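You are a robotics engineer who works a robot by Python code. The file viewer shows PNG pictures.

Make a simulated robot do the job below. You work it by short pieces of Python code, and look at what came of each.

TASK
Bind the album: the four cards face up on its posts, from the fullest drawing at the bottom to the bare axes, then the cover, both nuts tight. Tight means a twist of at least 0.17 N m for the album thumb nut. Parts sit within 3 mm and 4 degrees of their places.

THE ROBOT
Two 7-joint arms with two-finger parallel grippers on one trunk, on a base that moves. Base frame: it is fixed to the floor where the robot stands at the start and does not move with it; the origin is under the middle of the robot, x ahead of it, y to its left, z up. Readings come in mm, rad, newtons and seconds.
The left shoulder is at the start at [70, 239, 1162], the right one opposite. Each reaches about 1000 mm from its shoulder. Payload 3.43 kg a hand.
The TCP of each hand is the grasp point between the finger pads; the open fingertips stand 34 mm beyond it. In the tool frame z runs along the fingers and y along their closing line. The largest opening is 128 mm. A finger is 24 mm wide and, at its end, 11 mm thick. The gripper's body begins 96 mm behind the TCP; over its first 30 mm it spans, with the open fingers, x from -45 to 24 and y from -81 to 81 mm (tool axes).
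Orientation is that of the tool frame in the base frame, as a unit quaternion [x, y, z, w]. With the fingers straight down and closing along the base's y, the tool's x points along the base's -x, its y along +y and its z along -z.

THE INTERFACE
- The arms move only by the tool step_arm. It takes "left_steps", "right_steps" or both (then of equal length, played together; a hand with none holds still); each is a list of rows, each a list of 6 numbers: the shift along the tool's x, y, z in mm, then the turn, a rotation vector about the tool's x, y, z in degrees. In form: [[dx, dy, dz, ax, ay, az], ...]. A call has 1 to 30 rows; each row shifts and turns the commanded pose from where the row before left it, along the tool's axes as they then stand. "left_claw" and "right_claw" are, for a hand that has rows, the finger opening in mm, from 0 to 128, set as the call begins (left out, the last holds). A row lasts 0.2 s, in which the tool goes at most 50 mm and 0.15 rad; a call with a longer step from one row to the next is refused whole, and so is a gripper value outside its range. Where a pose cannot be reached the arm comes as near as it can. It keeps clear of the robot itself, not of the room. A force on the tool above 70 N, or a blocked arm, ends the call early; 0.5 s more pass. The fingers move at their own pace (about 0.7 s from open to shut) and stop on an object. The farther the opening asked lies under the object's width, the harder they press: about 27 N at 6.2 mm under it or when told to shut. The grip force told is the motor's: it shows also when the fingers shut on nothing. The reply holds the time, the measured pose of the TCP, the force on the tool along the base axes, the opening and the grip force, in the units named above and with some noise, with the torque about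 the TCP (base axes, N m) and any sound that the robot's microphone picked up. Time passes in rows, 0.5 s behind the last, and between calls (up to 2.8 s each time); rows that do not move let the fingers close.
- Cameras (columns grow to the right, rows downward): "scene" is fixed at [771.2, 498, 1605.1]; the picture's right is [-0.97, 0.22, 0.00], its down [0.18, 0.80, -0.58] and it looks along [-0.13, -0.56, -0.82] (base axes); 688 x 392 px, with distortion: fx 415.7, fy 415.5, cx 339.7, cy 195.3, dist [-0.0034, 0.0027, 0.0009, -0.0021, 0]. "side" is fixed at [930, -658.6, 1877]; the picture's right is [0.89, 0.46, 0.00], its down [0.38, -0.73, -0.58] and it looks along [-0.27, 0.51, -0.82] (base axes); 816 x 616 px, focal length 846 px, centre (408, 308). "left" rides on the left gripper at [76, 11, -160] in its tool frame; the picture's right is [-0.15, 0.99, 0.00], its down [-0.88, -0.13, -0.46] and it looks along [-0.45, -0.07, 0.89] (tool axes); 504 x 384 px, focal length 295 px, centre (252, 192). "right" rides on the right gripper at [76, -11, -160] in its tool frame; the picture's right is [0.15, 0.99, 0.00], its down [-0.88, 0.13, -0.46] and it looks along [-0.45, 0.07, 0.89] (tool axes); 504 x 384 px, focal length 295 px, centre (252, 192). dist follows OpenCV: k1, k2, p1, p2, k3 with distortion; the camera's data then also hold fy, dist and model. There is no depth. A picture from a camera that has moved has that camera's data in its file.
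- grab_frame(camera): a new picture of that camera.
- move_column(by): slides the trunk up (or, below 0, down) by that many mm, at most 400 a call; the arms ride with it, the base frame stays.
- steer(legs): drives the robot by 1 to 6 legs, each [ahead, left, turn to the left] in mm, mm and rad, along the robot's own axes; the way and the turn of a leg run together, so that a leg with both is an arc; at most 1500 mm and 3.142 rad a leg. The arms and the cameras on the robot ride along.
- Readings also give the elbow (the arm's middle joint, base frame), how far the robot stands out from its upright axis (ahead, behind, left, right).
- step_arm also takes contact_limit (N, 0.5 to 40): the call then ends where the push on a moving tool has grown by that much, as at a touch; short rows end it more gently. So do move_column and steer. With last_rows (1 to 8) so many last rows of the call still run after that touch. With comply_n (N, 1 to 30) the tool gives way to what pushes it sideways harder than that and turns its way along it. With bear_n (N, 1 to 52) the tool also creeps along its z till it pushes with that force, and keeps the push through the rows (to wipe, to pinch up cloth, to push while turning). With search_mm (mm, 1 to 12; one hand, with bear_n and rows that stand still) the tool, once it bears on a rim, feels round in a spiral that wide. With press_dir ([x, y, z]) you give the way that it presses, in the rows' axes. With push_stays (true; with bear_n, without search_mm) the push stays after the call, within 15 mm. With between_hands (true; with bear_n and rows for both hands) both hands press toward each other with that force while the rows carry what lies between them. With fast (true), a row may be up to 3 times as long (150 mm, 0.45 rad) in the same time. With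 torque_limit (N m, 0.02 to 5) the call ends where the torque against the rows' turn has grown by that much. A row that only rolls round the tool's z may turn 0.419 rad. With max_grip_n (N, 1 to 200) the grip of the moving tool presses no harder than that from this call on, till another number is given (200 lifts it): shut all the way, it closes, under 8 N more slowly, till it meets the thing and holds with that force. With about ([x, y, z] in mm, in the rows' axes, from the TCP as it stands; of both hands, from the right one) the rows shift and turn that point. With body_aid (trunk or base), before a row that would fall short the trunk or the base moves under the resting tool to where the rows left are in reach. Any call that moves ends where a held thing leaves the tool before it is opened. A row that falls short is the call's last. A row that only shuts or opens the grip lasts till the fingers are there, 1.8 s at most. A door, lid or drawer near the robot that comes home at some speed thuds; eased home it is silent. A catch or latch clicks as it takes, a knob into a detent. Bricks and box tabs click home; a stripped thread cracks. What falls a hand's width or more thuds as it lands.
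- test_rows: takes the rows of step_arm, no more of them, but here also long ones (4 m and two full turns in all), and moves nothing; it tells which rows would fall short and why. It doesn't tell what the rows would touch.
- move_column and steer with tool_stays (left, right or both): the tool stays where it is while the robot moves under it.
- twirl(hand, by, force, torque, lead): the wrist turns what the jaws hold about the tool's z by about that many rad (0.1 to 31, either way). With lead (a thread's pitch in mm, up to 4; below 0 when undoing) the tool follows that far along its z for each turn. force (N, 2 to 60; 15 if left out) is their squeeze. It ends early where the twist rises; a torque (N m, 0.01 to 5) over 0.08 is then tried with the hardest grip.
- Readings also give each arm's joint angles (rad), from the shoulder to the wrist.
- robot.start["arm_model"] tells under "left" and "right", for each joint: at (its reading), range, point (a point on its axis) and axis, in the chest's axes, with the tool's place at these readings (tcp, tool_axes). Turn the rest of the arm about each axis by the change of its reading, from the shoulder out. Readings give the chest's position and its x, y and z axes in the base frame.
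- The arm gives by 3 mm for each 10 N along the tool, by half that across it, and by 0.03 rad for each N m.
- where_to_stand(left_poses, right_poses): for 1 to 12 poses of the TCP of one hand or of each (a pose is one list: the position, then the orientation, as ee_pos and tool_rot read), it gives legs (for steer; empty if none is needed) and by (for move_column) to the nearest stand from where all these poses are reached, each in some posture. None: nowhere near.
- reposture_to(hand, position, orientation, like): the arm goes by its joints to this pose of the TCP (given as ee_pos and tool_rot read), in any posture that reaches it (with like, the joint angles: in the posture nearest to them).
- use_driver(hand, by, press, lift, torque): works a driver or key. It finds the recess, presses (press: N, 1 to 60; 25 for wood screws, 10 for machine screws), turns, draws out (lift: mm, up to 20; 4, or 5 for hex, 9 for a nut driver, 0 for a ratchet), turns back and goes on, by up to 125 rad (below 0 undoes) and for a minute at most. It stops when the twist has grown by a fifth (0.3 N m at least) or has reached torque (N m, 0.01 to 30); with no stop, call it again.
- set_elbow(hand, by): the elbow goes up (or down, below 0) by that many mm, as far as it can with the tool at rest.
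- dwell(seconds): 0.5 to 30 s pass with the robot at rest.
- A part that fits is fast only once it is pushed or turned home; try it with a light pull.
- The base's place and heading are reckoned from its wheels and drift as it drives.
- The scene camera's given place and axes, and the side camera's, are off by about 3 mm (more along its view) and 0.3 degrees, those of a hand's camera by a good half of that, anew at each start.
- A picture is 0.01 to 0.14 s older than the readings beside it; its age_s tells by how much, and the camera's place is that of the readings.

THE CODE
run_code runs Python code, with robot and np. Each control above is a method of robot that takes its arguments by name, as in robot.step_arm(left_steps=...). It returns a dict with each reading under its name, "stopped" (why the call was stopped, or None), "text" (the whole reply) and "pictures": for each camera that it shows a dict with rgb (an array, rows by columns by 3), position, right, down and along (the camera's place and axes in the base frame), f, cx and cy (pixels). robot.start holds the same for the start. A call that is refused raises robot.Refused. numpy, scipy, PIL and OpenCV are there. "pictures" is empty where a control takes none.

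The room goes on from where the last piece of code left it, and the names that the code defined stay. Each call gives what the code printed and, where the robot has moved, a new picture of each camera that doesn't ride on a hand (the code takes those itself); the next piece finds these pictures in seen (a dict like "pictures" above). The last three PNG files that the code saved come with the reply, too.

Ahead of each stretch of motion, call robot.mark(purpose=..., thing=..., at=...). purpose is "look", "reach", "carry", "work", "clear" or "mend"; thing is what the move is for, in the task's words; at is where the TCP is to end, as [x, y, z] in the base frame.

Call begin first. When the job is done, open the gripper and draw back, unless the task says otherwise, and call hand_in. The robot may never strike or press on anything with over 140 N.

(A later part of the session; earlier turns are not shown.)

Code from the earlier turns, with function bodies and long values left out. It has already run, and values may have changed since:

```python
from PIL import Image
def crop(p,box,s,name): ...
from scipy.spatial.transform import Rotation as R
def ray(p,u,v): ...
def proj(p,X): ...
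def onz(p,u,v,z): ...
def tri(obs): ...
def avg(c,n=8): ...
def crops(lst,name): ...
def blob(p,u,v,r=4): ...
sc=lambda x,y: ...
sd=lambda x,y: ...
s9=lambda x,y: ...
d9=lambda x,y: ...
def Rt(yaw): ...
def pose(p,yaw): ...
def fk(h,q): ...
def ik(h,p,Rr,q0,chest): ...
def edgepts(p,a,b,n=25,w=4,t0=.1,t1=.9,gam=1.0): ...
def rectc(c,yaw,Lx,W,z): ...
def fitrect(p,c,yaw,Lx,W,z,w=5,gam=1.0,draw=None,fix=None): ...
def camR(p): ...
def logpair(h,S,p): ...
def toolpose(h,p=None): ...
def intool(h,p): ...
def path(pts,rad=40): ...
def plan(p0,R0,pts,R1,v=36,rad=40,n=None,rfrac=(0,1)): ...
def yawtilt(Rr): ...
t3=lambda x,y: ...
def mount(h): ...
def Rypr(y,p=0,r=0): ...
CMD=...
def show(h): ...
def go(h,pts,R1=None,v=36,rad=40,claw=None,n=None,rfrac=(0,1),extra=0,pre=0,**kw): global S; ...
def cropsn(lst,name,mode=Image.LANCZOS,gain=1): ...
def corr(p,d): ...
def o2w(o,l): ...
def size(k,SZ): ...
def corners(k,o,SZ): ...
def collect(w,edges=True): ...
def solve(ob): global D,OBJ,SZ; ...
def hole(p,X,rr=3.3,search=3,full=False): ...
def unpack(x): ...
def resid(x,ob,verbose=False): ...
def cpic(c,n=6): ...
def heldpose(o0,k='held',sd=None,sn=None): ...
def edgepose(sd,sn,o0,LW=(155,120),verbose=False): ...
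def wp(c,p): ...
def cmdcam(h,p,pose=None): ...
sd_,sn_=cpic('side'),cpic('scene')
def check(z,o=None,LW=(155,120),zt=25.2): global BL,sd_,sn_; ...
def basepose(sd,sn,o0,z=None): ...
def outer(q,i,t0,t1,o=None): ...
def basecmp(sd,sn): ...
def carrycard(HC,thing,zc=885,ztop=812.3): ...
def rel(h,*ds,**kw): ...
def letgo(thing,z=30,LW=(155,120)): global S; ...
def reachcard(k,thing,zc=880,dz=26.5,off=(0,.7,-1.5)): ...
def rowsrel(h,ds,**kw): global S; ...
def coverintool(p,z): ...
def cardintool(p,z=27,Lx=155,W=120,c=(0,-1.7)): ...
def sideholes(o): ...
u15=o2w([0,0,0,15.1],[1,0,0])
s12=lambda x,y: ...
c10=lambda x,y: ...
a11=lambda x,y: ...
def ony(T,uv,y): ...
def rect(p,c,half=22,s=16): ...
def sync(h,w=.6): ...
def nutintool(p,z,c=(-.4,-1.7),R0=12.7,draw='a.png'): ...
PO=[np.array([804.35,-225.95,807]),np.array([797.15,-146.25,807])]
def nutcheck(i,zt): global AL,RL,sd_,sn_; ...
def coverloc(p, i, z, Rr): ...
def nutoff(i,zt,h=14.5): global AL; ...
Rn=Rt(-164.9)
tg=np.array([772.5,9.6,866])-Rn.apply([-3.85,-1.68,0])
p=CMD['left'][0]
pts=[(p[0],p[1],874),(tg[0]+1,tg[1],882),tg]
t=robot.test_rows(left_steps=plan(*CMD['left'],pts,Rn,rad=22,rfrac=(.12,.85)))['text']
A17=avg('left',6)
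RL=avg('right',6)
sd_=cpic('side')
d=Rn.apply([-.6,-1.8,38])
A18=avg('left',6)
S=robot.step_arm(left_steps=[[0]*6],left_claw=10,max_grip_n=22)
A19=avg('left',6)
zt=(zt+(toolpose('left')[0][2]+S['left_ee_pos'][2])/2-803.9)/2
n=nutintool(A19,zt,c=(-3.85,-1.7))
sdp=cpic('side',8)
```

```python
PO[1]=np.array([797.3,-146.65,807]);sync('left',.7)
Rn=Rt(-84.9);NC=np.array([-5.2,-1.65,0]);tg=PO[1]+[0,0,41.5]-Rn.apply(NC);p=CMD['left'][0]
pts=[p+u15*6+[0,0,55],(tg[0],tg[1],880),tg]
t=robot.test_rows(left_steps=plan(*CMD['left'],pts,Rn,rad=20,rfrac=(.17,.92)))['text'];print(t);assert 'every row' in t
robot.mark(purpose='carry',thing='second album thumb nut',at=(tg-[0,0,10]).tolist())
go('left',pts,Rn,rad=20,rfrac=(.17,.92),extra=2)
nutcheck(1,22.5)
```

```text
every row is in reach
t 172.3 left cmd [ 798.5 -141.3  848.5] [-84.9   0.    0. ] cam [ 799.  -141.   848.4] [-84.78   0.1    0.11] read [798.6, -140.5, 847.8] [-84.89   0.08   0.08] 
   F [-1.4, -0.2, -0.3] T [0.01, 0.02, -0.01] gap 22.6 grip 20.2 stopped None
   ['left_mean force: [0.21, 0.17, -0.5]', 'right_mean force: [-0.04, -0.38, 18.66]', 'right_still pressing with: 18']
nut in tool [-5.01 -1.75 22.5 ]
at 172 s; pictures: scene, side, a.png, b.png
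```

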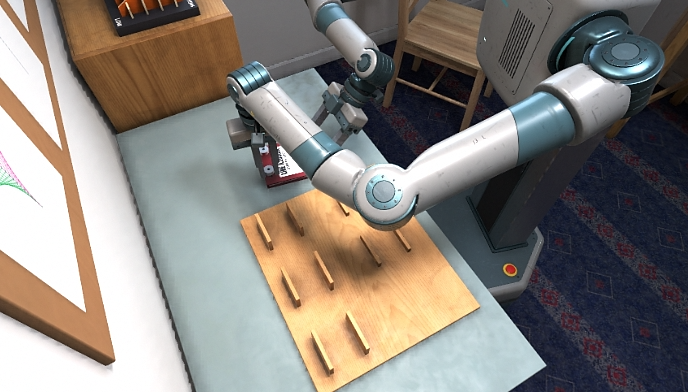

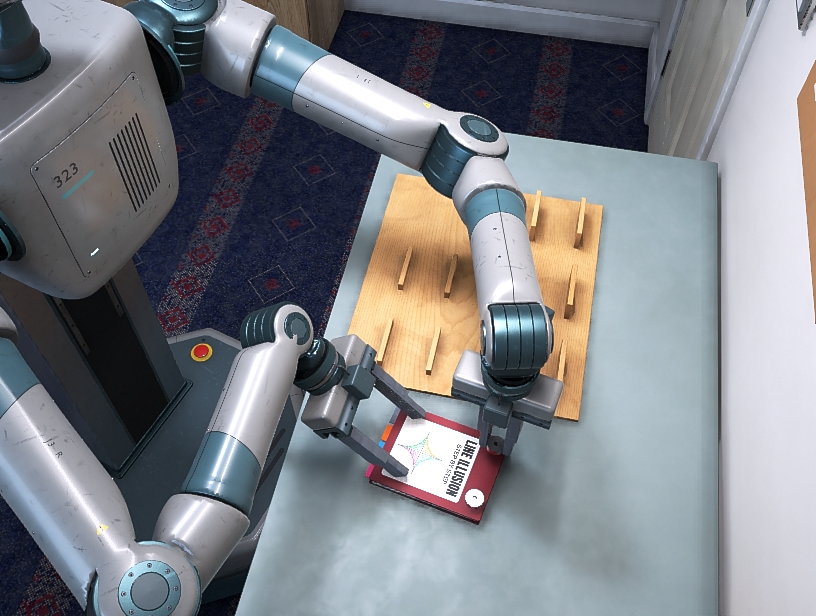

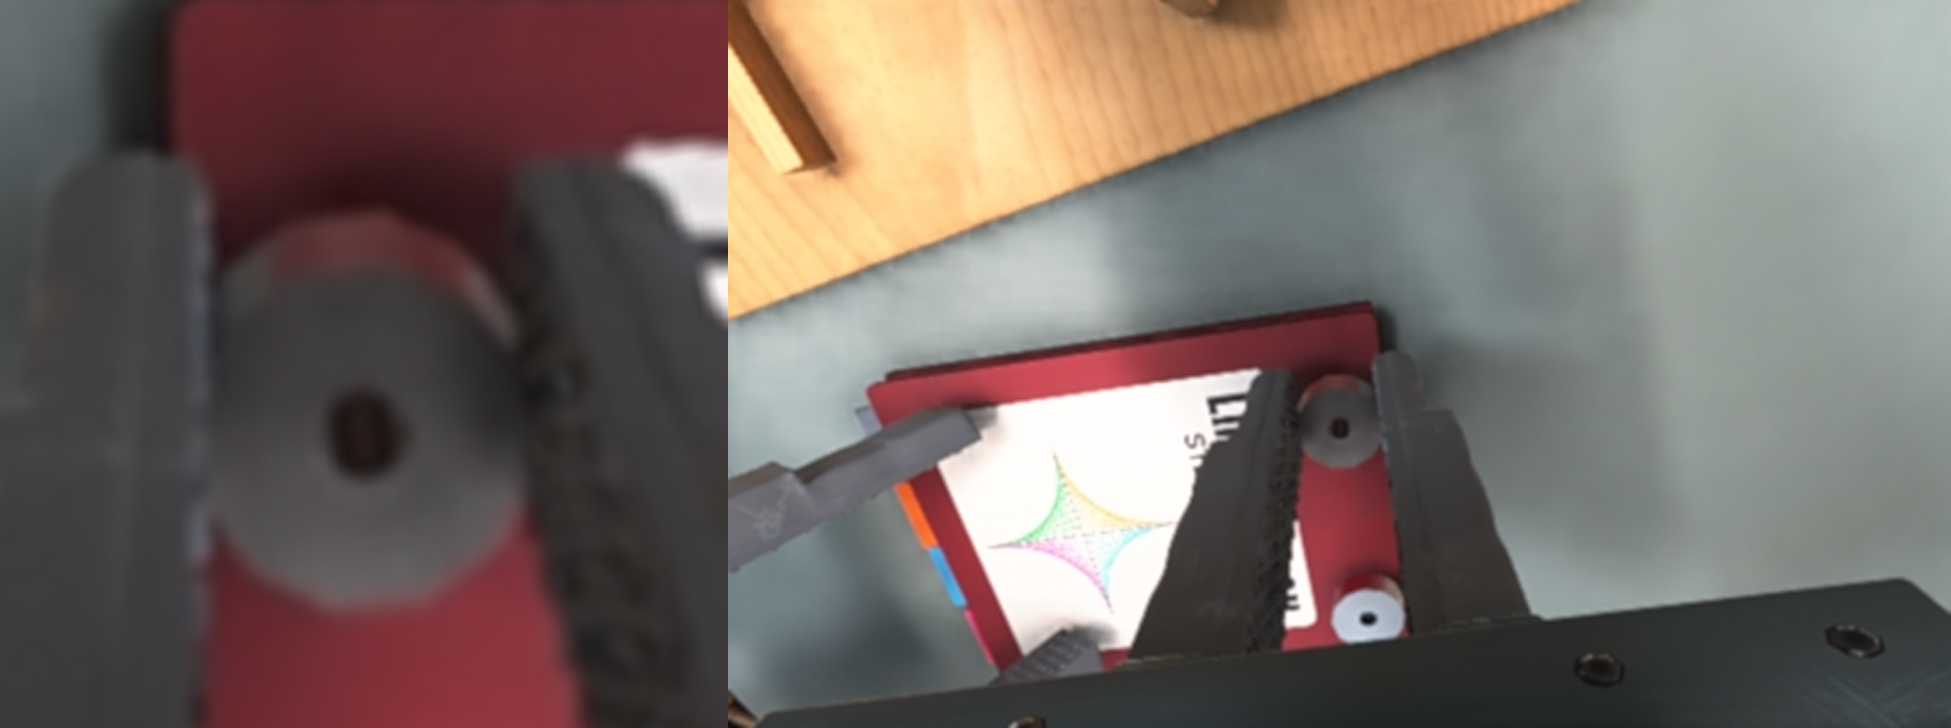

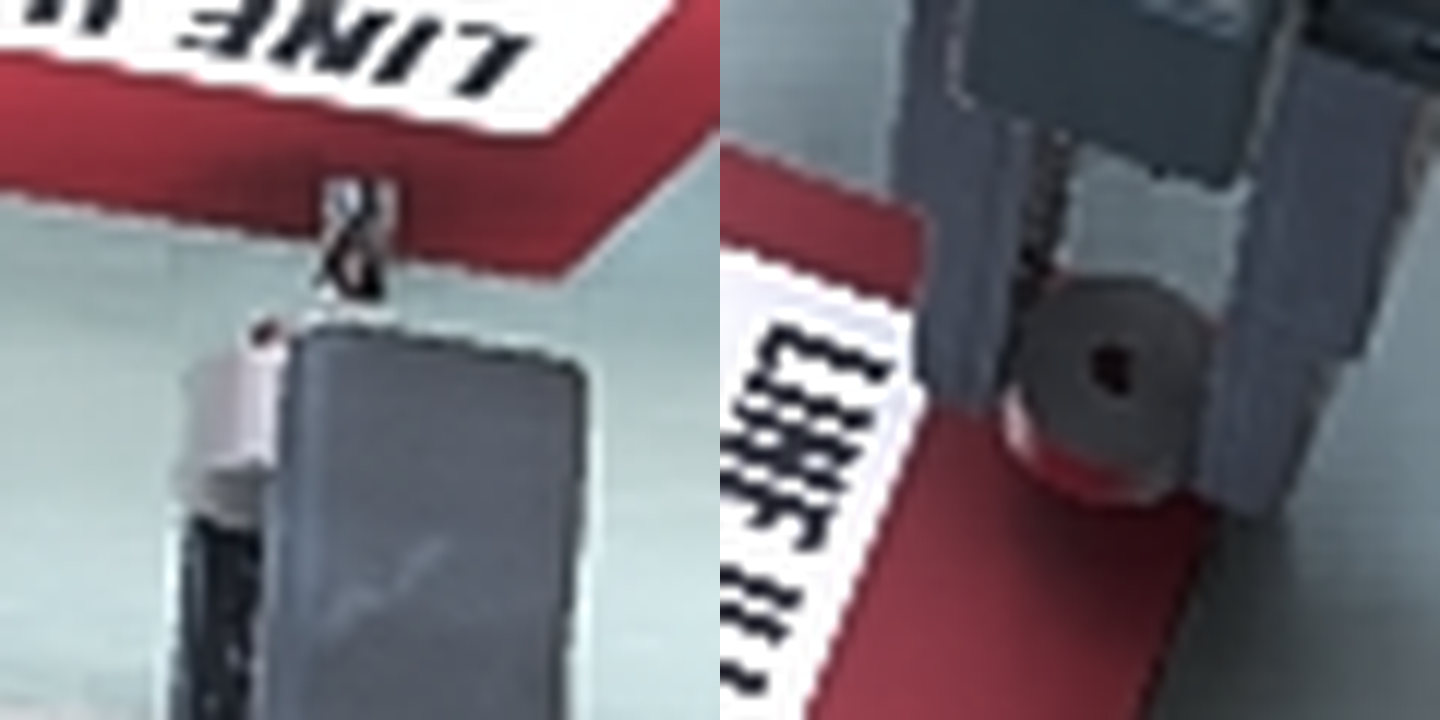

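```python
def nutoff2():
    x,Rr=toolpose('left');Rr=R.concatenate([Rr,R.from_quat(S['left_tool_rot'])]).mean();x=(x+S['left_ee_pos'])/2
    n=np.array([-5.1,-1.7,22.5]);X=x+Rr.apply(n);print('by readings',(PO[1]-X+[0,0,15]).round(2))
    Y,e=tri([(sd_,hole(sd_,X,rr=3,search=2)+[.08,.05]),(sn_,hole(sn_,X,rr=3,search=1))]);print('fixed cams',(PO[1]-Y+[0,0,15]).round(2),e)
    print('side only',(PO[1]-onz(sd_,*(hole(sd_,X,rr=3,search=2)+[.08,.05]),X[2])).round(2))
    q=cmdcam('left',AL,(x,Rr));o=[736.16,-192.1,796.4,5.14];u=o2w([0,0,0,5.14],[1,0,0]);v=o2w([0,0,0,5.14],[0,1,0])
    e0=edgepts(q,proj(q,o2w(o,[80.5,-25,0])),proj(q,o2w(o,[80.5,10,0])),w=2,gam=2.2)
    e0b=edgepts(q,proj(q,o2w(o,[80.5,50,0])),proj(q,o2w(o,[80.5,58,0])),w=2,gam=2.2,n=6)
    print('edge0',[np.median([(onz(q,*m,796.4)-X)@u for m in e]).round(2)-15.45 for e in(e0,e0b) if len(e)])
    n0=onz(q,*hole(q,o2w(o,[65.05,-40,15]),rr=3.1,search=3),811.4);print('from first nut',(n0+80*v-X).round(2))
    Image.fromarray(rect(q,np.r_[X[:2],796.4],half=30,s=14)).save('a.png')
nutoff2()
```

```text
by readings [-0.29 -0.69 -3.59]
fixed cams [-1.89  0.69 -3.24] [0.3, 0.3]
side only [ -1.68   0.88 -18.59]
edge0 [np.float64(-1.709999999999999)]
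from first nut [ -1.92   0.86 -14.19]
at 172 s; pictures: a.png
```

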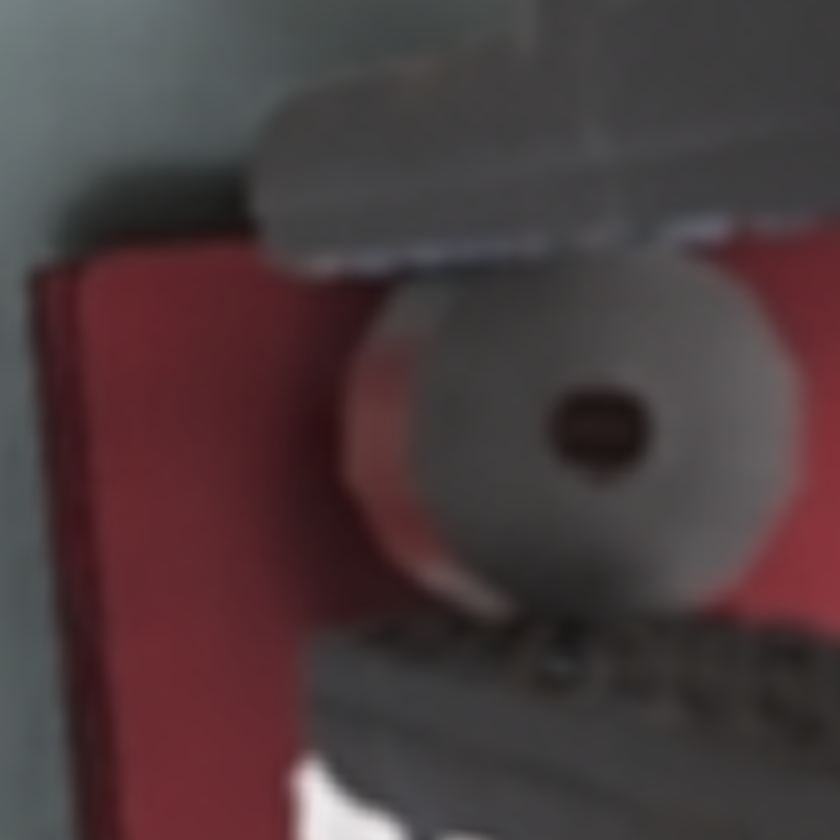

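```python
rel('left',(-1.75,.75,-2.2),n=2,extra=2)
nutcheck(1,22.5);nutoff2()
```

```text
t 173.4 left cmd [ 796.7 -140.6  846.3] [-84.9   0.    0. ] cam [ 798.5 -140.5  846.3] [-84.74   0.09   0.15] read [797.9, -139.4, 847.4] [-85.06   0.08   0.08] 
   F [-0.4, -0.1, -0.1] T [-0.02, 0.0, 0.01] gap 22.6 grip 20.0 stopped None
   ['left_mean force: [0.0, -0.38, -0.42]', 'right_mean force: [-0.06, -0.11, 18.35]', 'right_still pressing with: 18']
nut in tool [-4.98 -1.64 22.5 ]
by readings [ 0.32 -1.52 -2.34]
fixed cams [-1.49 -1.4  -1.56] [0.3, 0.3]
side only [ -1.92  -1.05 -17.34]
edge0 [np.float64(-1.0)]
from first nut [ -1.22  -1.57 -12.94]
at 173 s; pictures: scene, side, b.png, a.png
```

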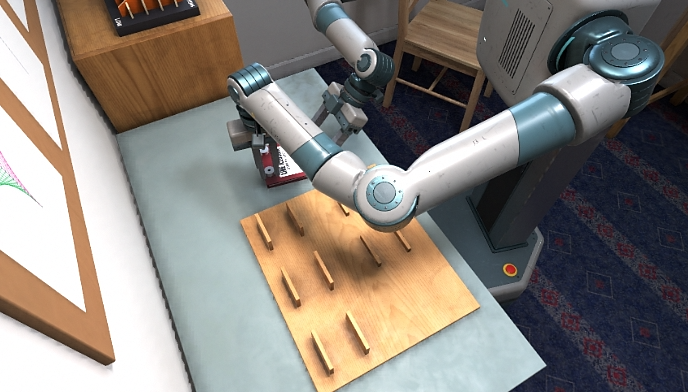

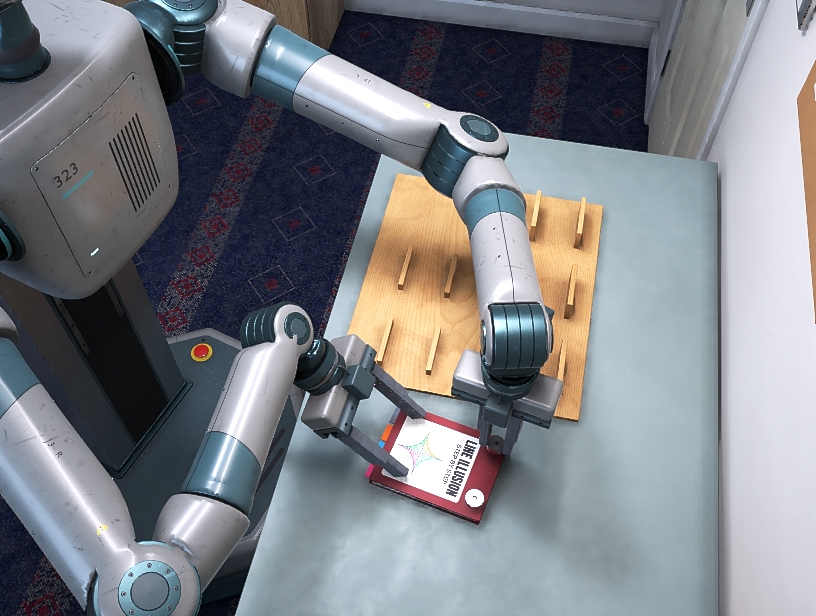

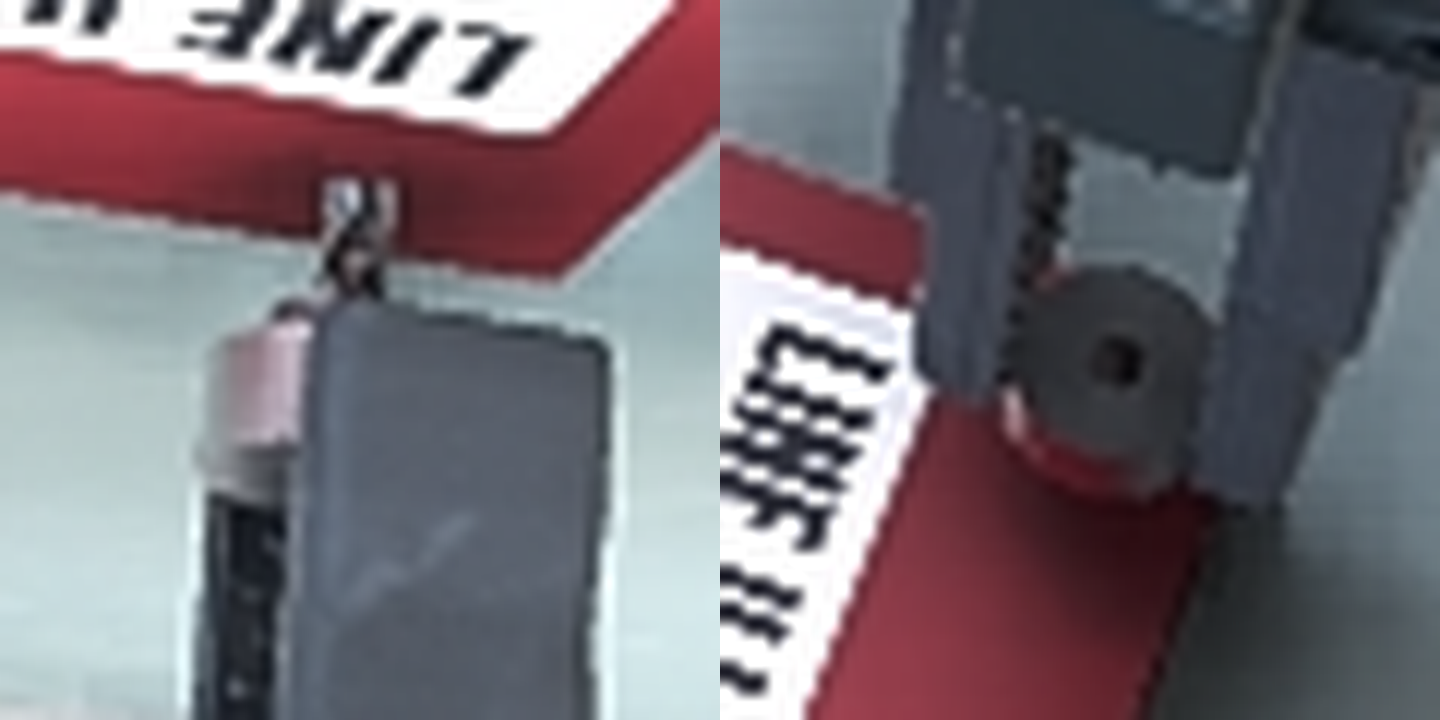

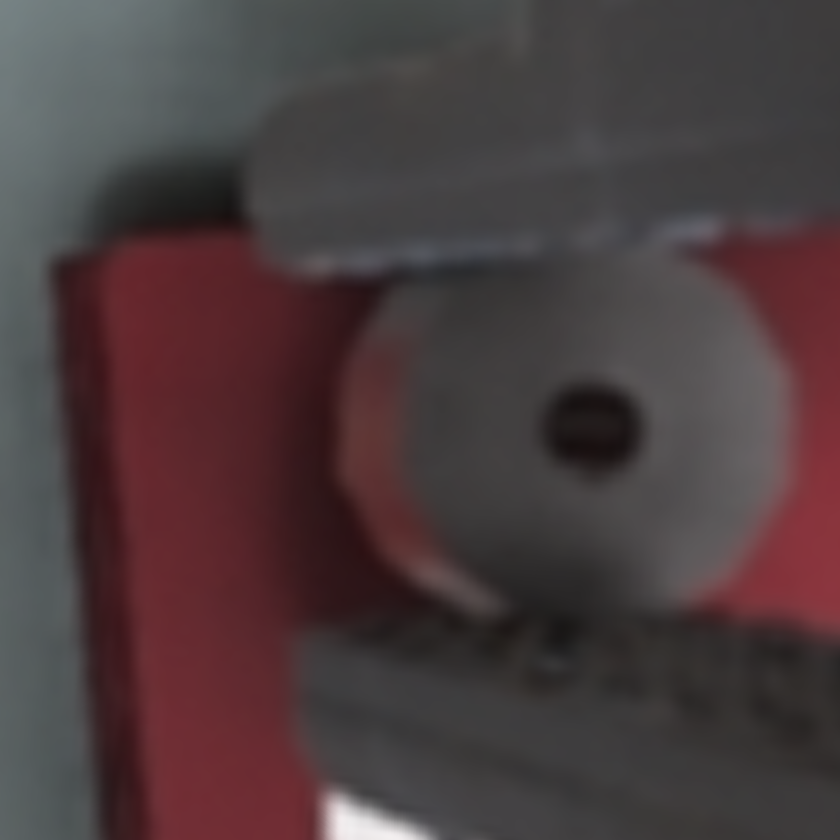

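```python
rel('left',(-1.1,-1.2,-1.0),n=2,extra=2)
nutcheck(1,22.5);nutoff2()
```

```text
t 174.2 left cmd [ 795.6 -141.8  845.3] [-84.9   0.    0. ] cam [ 797.2 -142.3  844.6] [-84.81   0.1    0.16] read [795.8, -141.3, 846.0] [-84.89   0.15   0.17] 
   F [0.3, 0.8, 0.5] T [0.0, 0.0, 0.01] gap 22.6 grip 20.2 stopped None
   ['left_mean force: [0.03, 0.1, -0.19]', 'right_mean force: [-0.01, -0.57, 18.59]', 'right_still pressing with: 18']
nut in tool [-4.95 -1.75 22.5 ]
by readings [ 1.97  0.34 -0.78]
fixed cams [-0.25  0.67 -0.92] [0.1, 0.1]
side only [ -0.18   0.6  -15.78]
edge0 [np.float64(0.3000000000000007)]
from first nut [ -0.07   1.   -11.38]
at 174 s; pictures: scene, side, b.png, a.png
```

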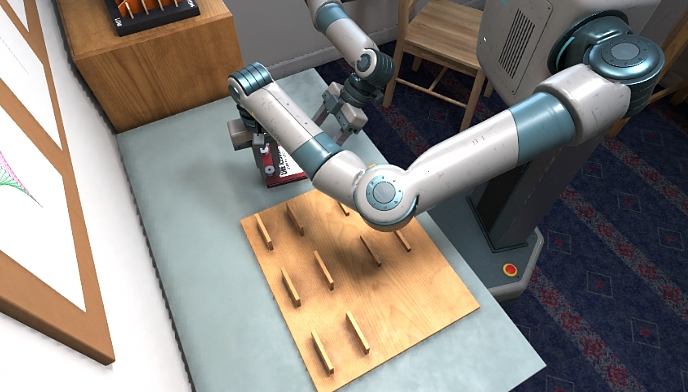

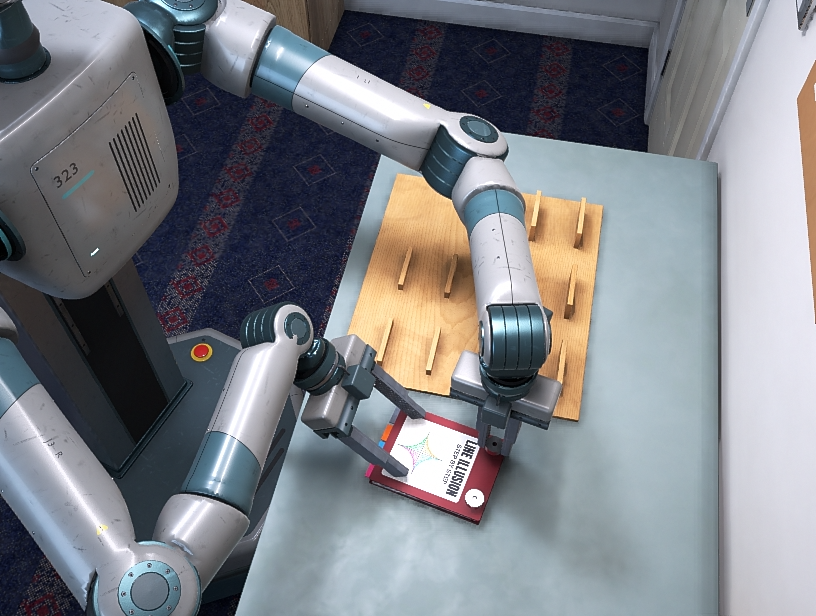

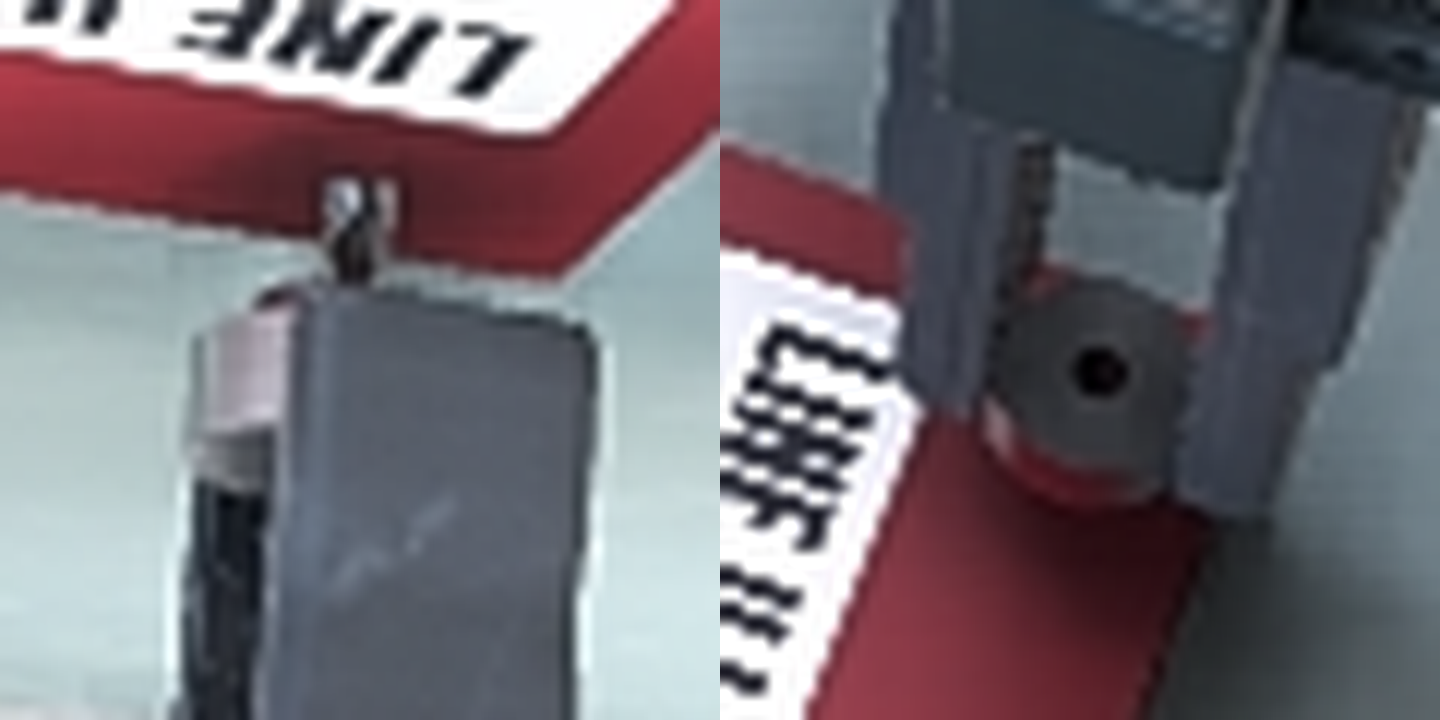

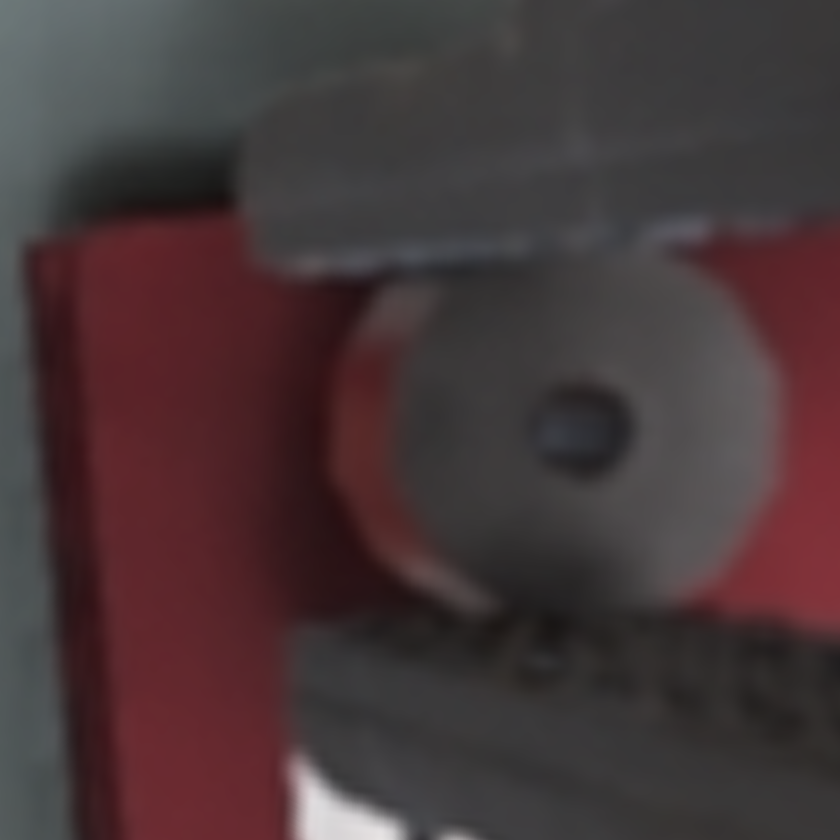

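```python
rowsrel('left',[(0,.6,-.4),(0,0,-1),(0,0,-1),(0,0,-1.3),(0,0,-1.3),(0,0,-1.3),(0,0,-1.2),(0,0,-1.2)],contact_limit=3.5)
nutcheck(1,22.5);nutoff2()
```

```text
t 176.0 left cmd [ 795.6 -141.2  836.6] [-84.9   0.    0. ] cam [ 798.2 -140.7  838.5] [-84.71   0.1   -0.03] read [796.3, -139.5, 838.2] [-84.89   0.16   0.01] 
   F [-0.8, -0.3, 1.9] T [0.03, 0.03, 0.01] gap 22.6 grip 19.8 stopped None
   ['right_still pressing with: 18']
nut in tool [-4.95 -1.63 22.5 ]
by readings [ 1.29 -1.38  6.15]
fixed cams [-0.23 -0.3   6.45] [0.1, 0.1]
side only [-0.38 -0.16 -8.85]
edge0 [np.float64(0.0)]
from first nut [ 8.05 14.64 -4.45]
at 176 s; pictures: scene, side, b.png, a.png
```

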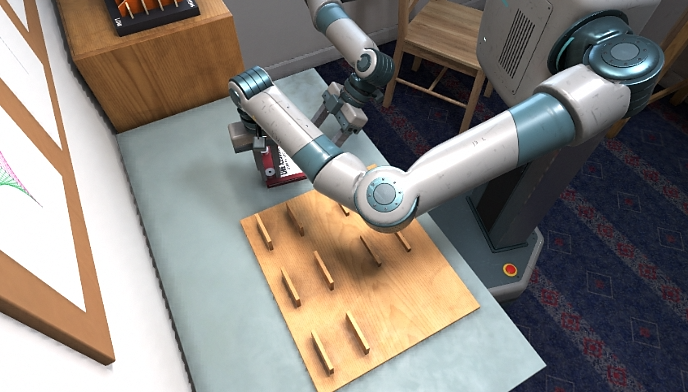

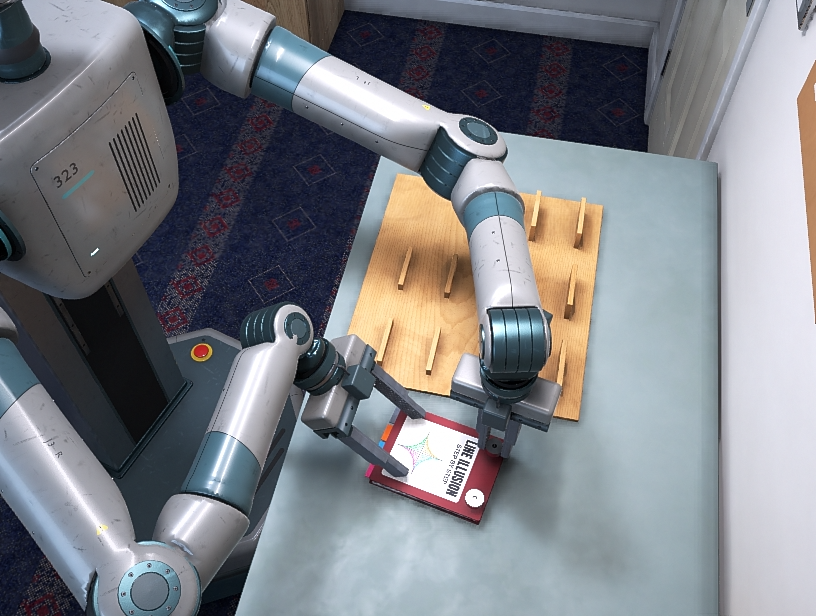

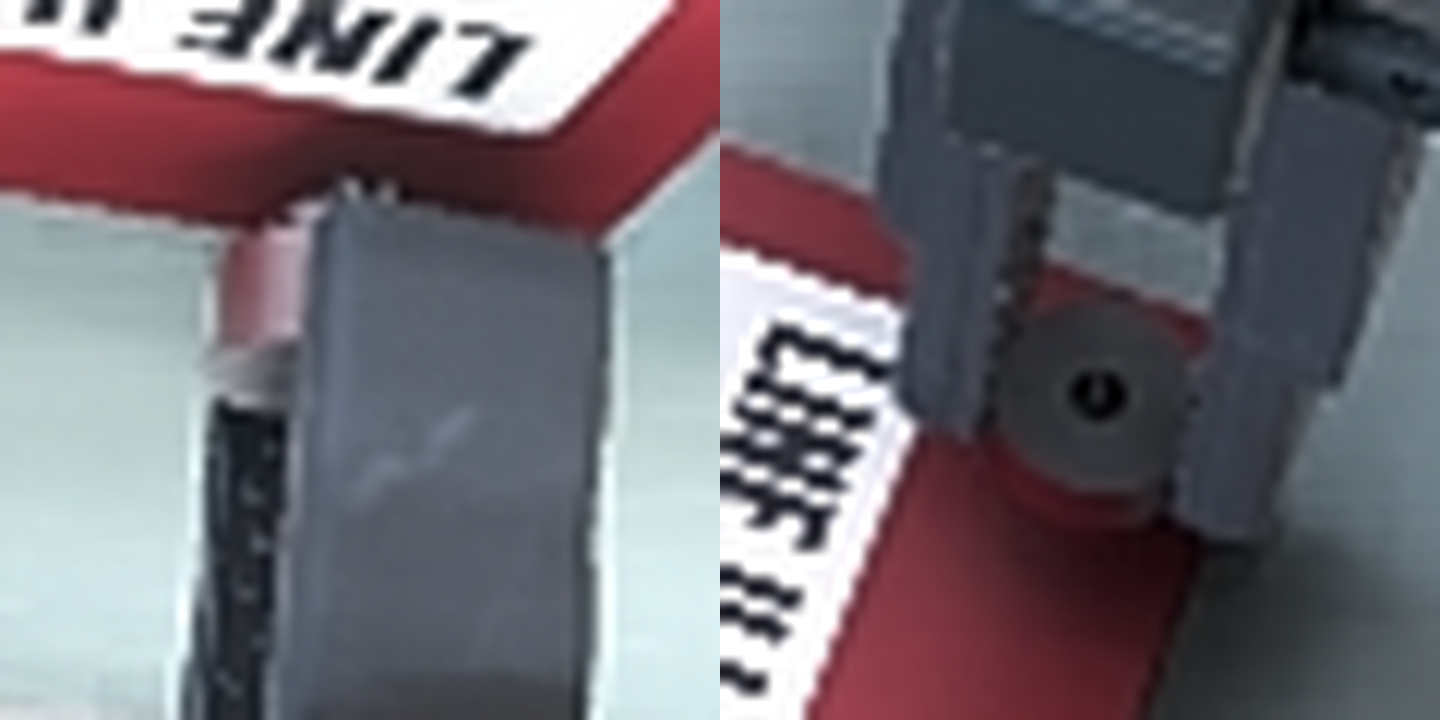

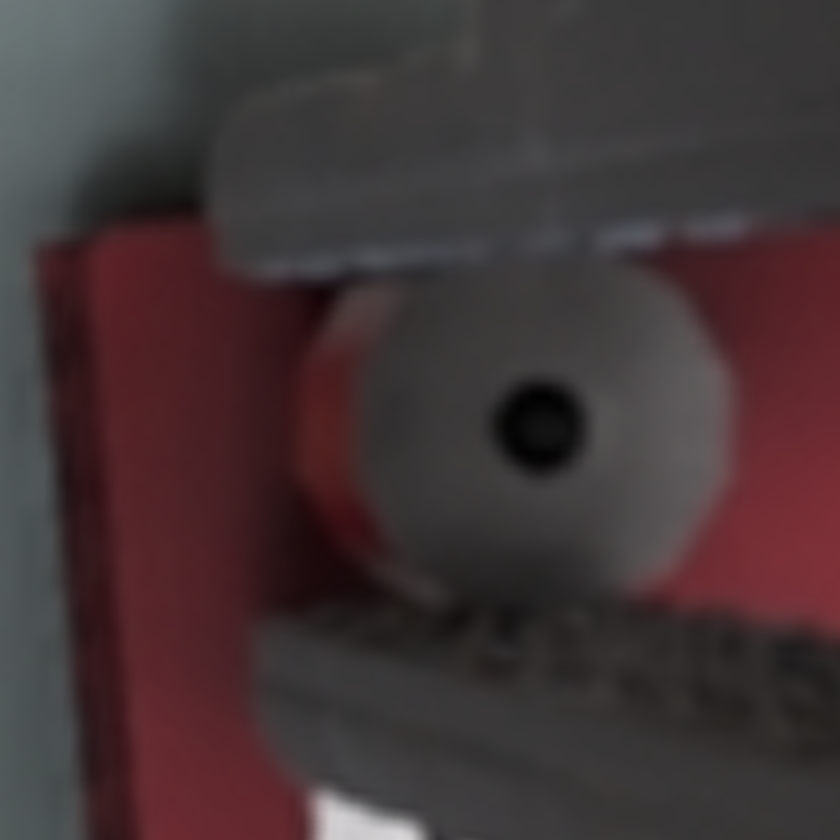

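```python
robot.mark(purpose='work',thing='second album thumb nut',at=[797,-145,835])
S=robot.step_arm(left_steps=[[0,0,0,0,0,a] for a in(0,8,16,22,22,14,8)],bear_n=4,torque_limit=.15,about=[-4.1,0,0]);show('left')
nutcheck(1,22.5)
```

```text
t 178.2 left cmd [ 795.6 -141.2  836.6] [-84.9   0.    0. ] cam [ 802.1 -146.4  837.1] [-174.52    0.18    0.01] read [802.2, -144.3, 838.6] [-174.61    0.23    0.01] 
   F [1.9, -1.1, 3.6] T [0.03, 0.02, 0.03] gap 22.6 grip 20.4 stopped None
   ['right_still pressing with: 18']
nut in tool [-5.28 -1.63 22.5 ]
at 178 s; pictures: scene, side, a.png, b.png
```

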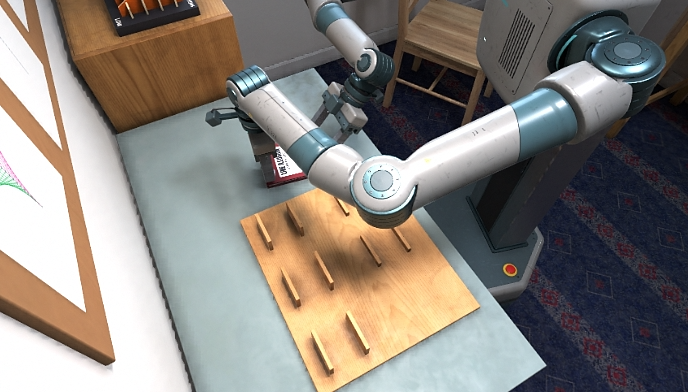

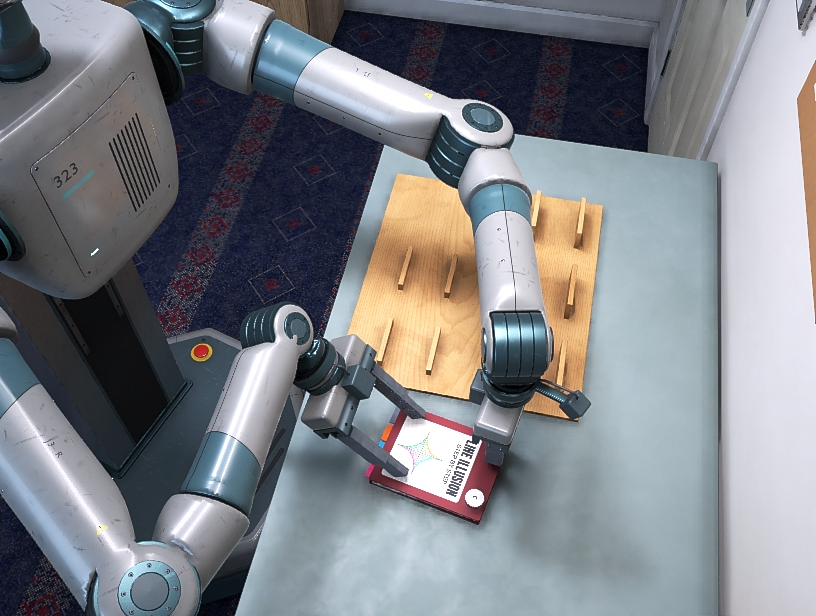

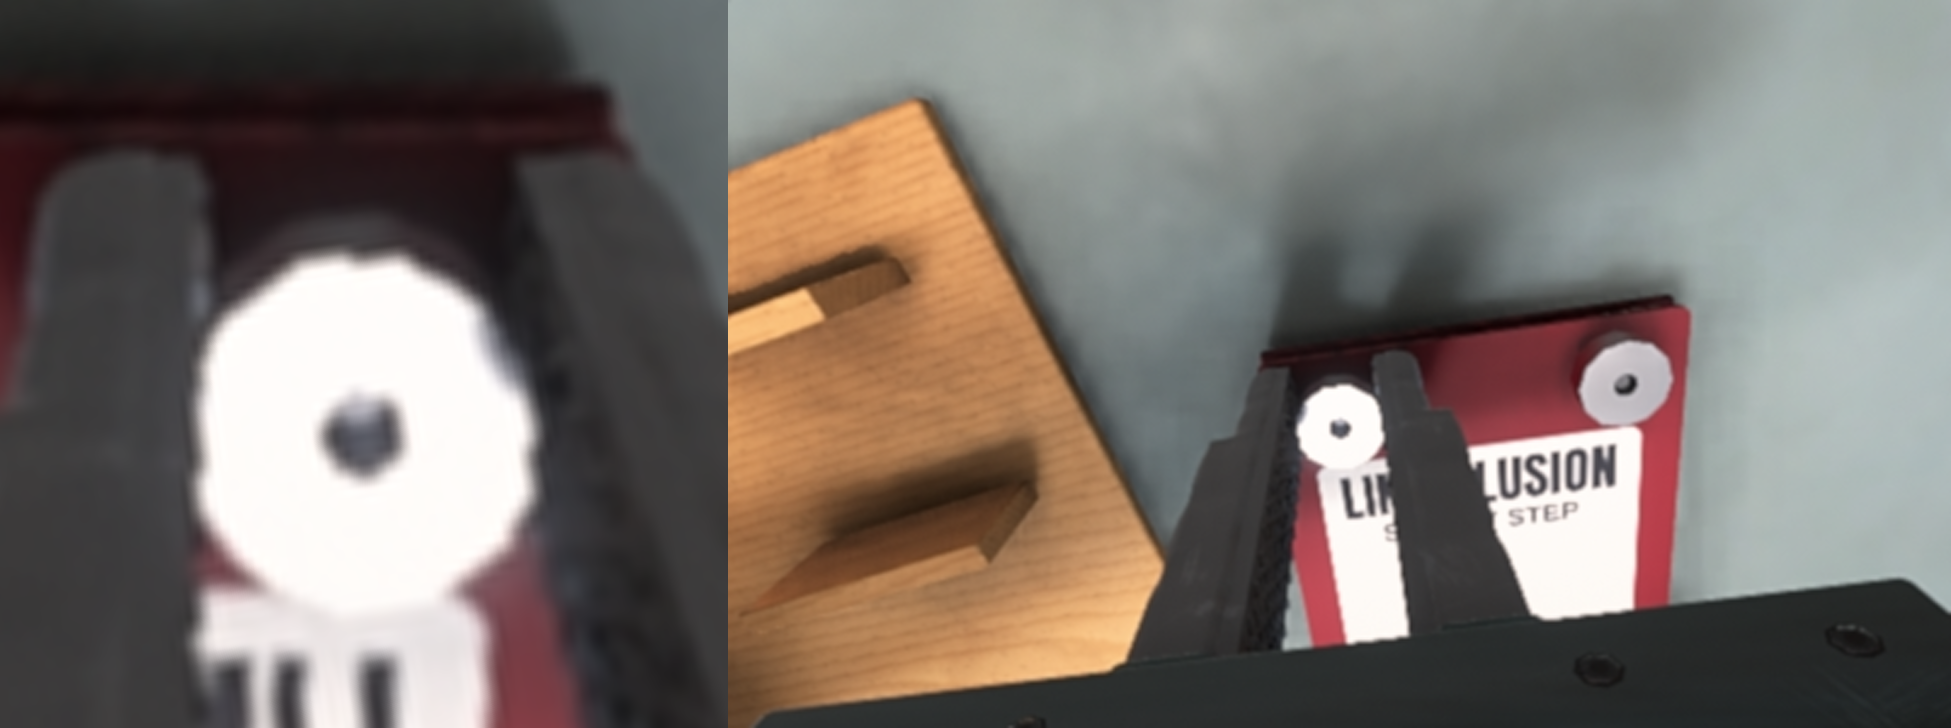

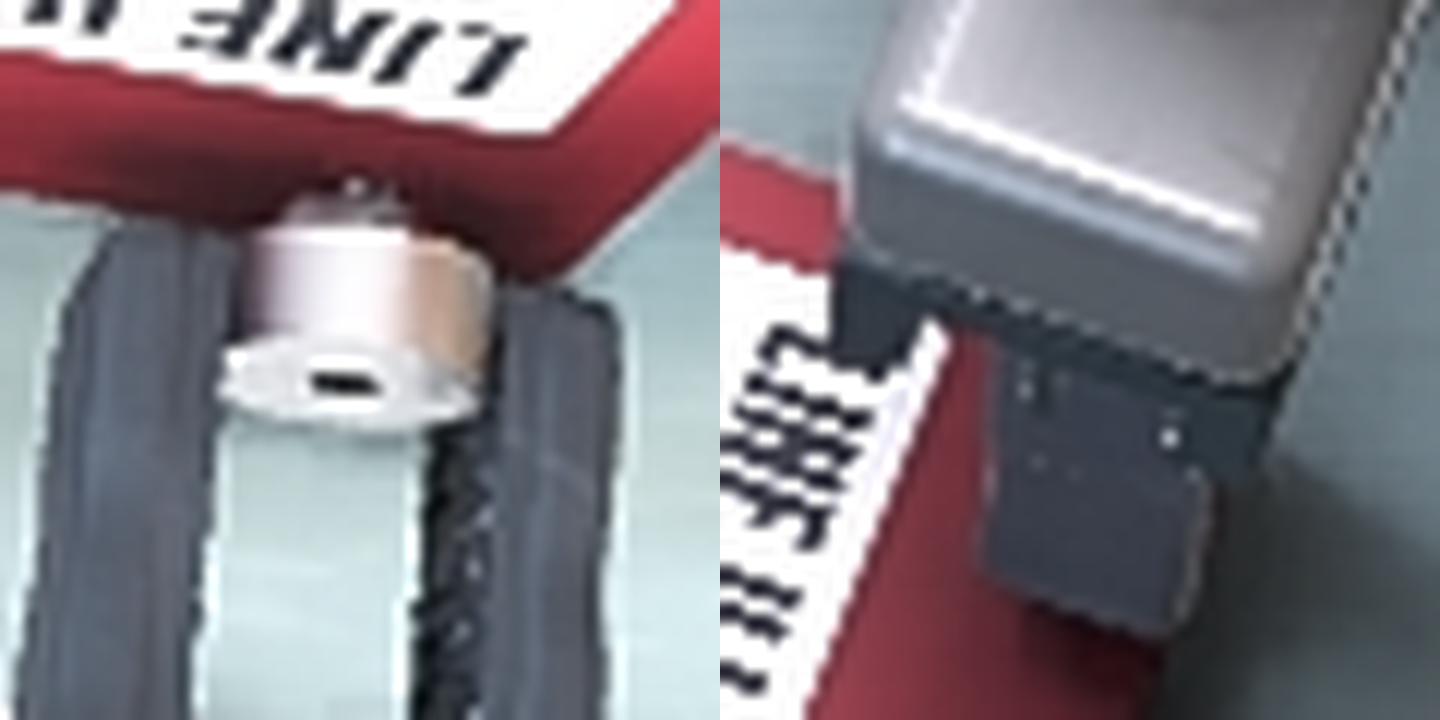

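```python
rows=[[0]*6,[-4.0,0,0,0,0,-8]]+[[0,0,0,0,0,-a] for a in(16,22,22,14,8)]
S=robot.step_arm(left_steps=rows,left_claw=36);show('left')
zt=(toolpose('left')[0][2]+S['left_ee_pos'][2])/2-815.3
nutcheck(1,zt)
```

```text
t 181.2 left cmd [ 795.6 -141.2  836.6] [-84.9   0.    0. ] cam [ 797.7 -145.4  836.1] [-84.73  -0.03   0.06] read [797.1, -144.0, 836.1] [-84.73  -0.01   0.16] 
   F [-0.1, -0.1, -1.3] T [0.0, 0.05, -0.02] gap 35.3 grip 0.1 stopped None
   ['right_still pressing with: 18']
nut in tool [-0.65 -1.13 20.79]
at 181 s; pictures: scene, side, a.png, b.png
```

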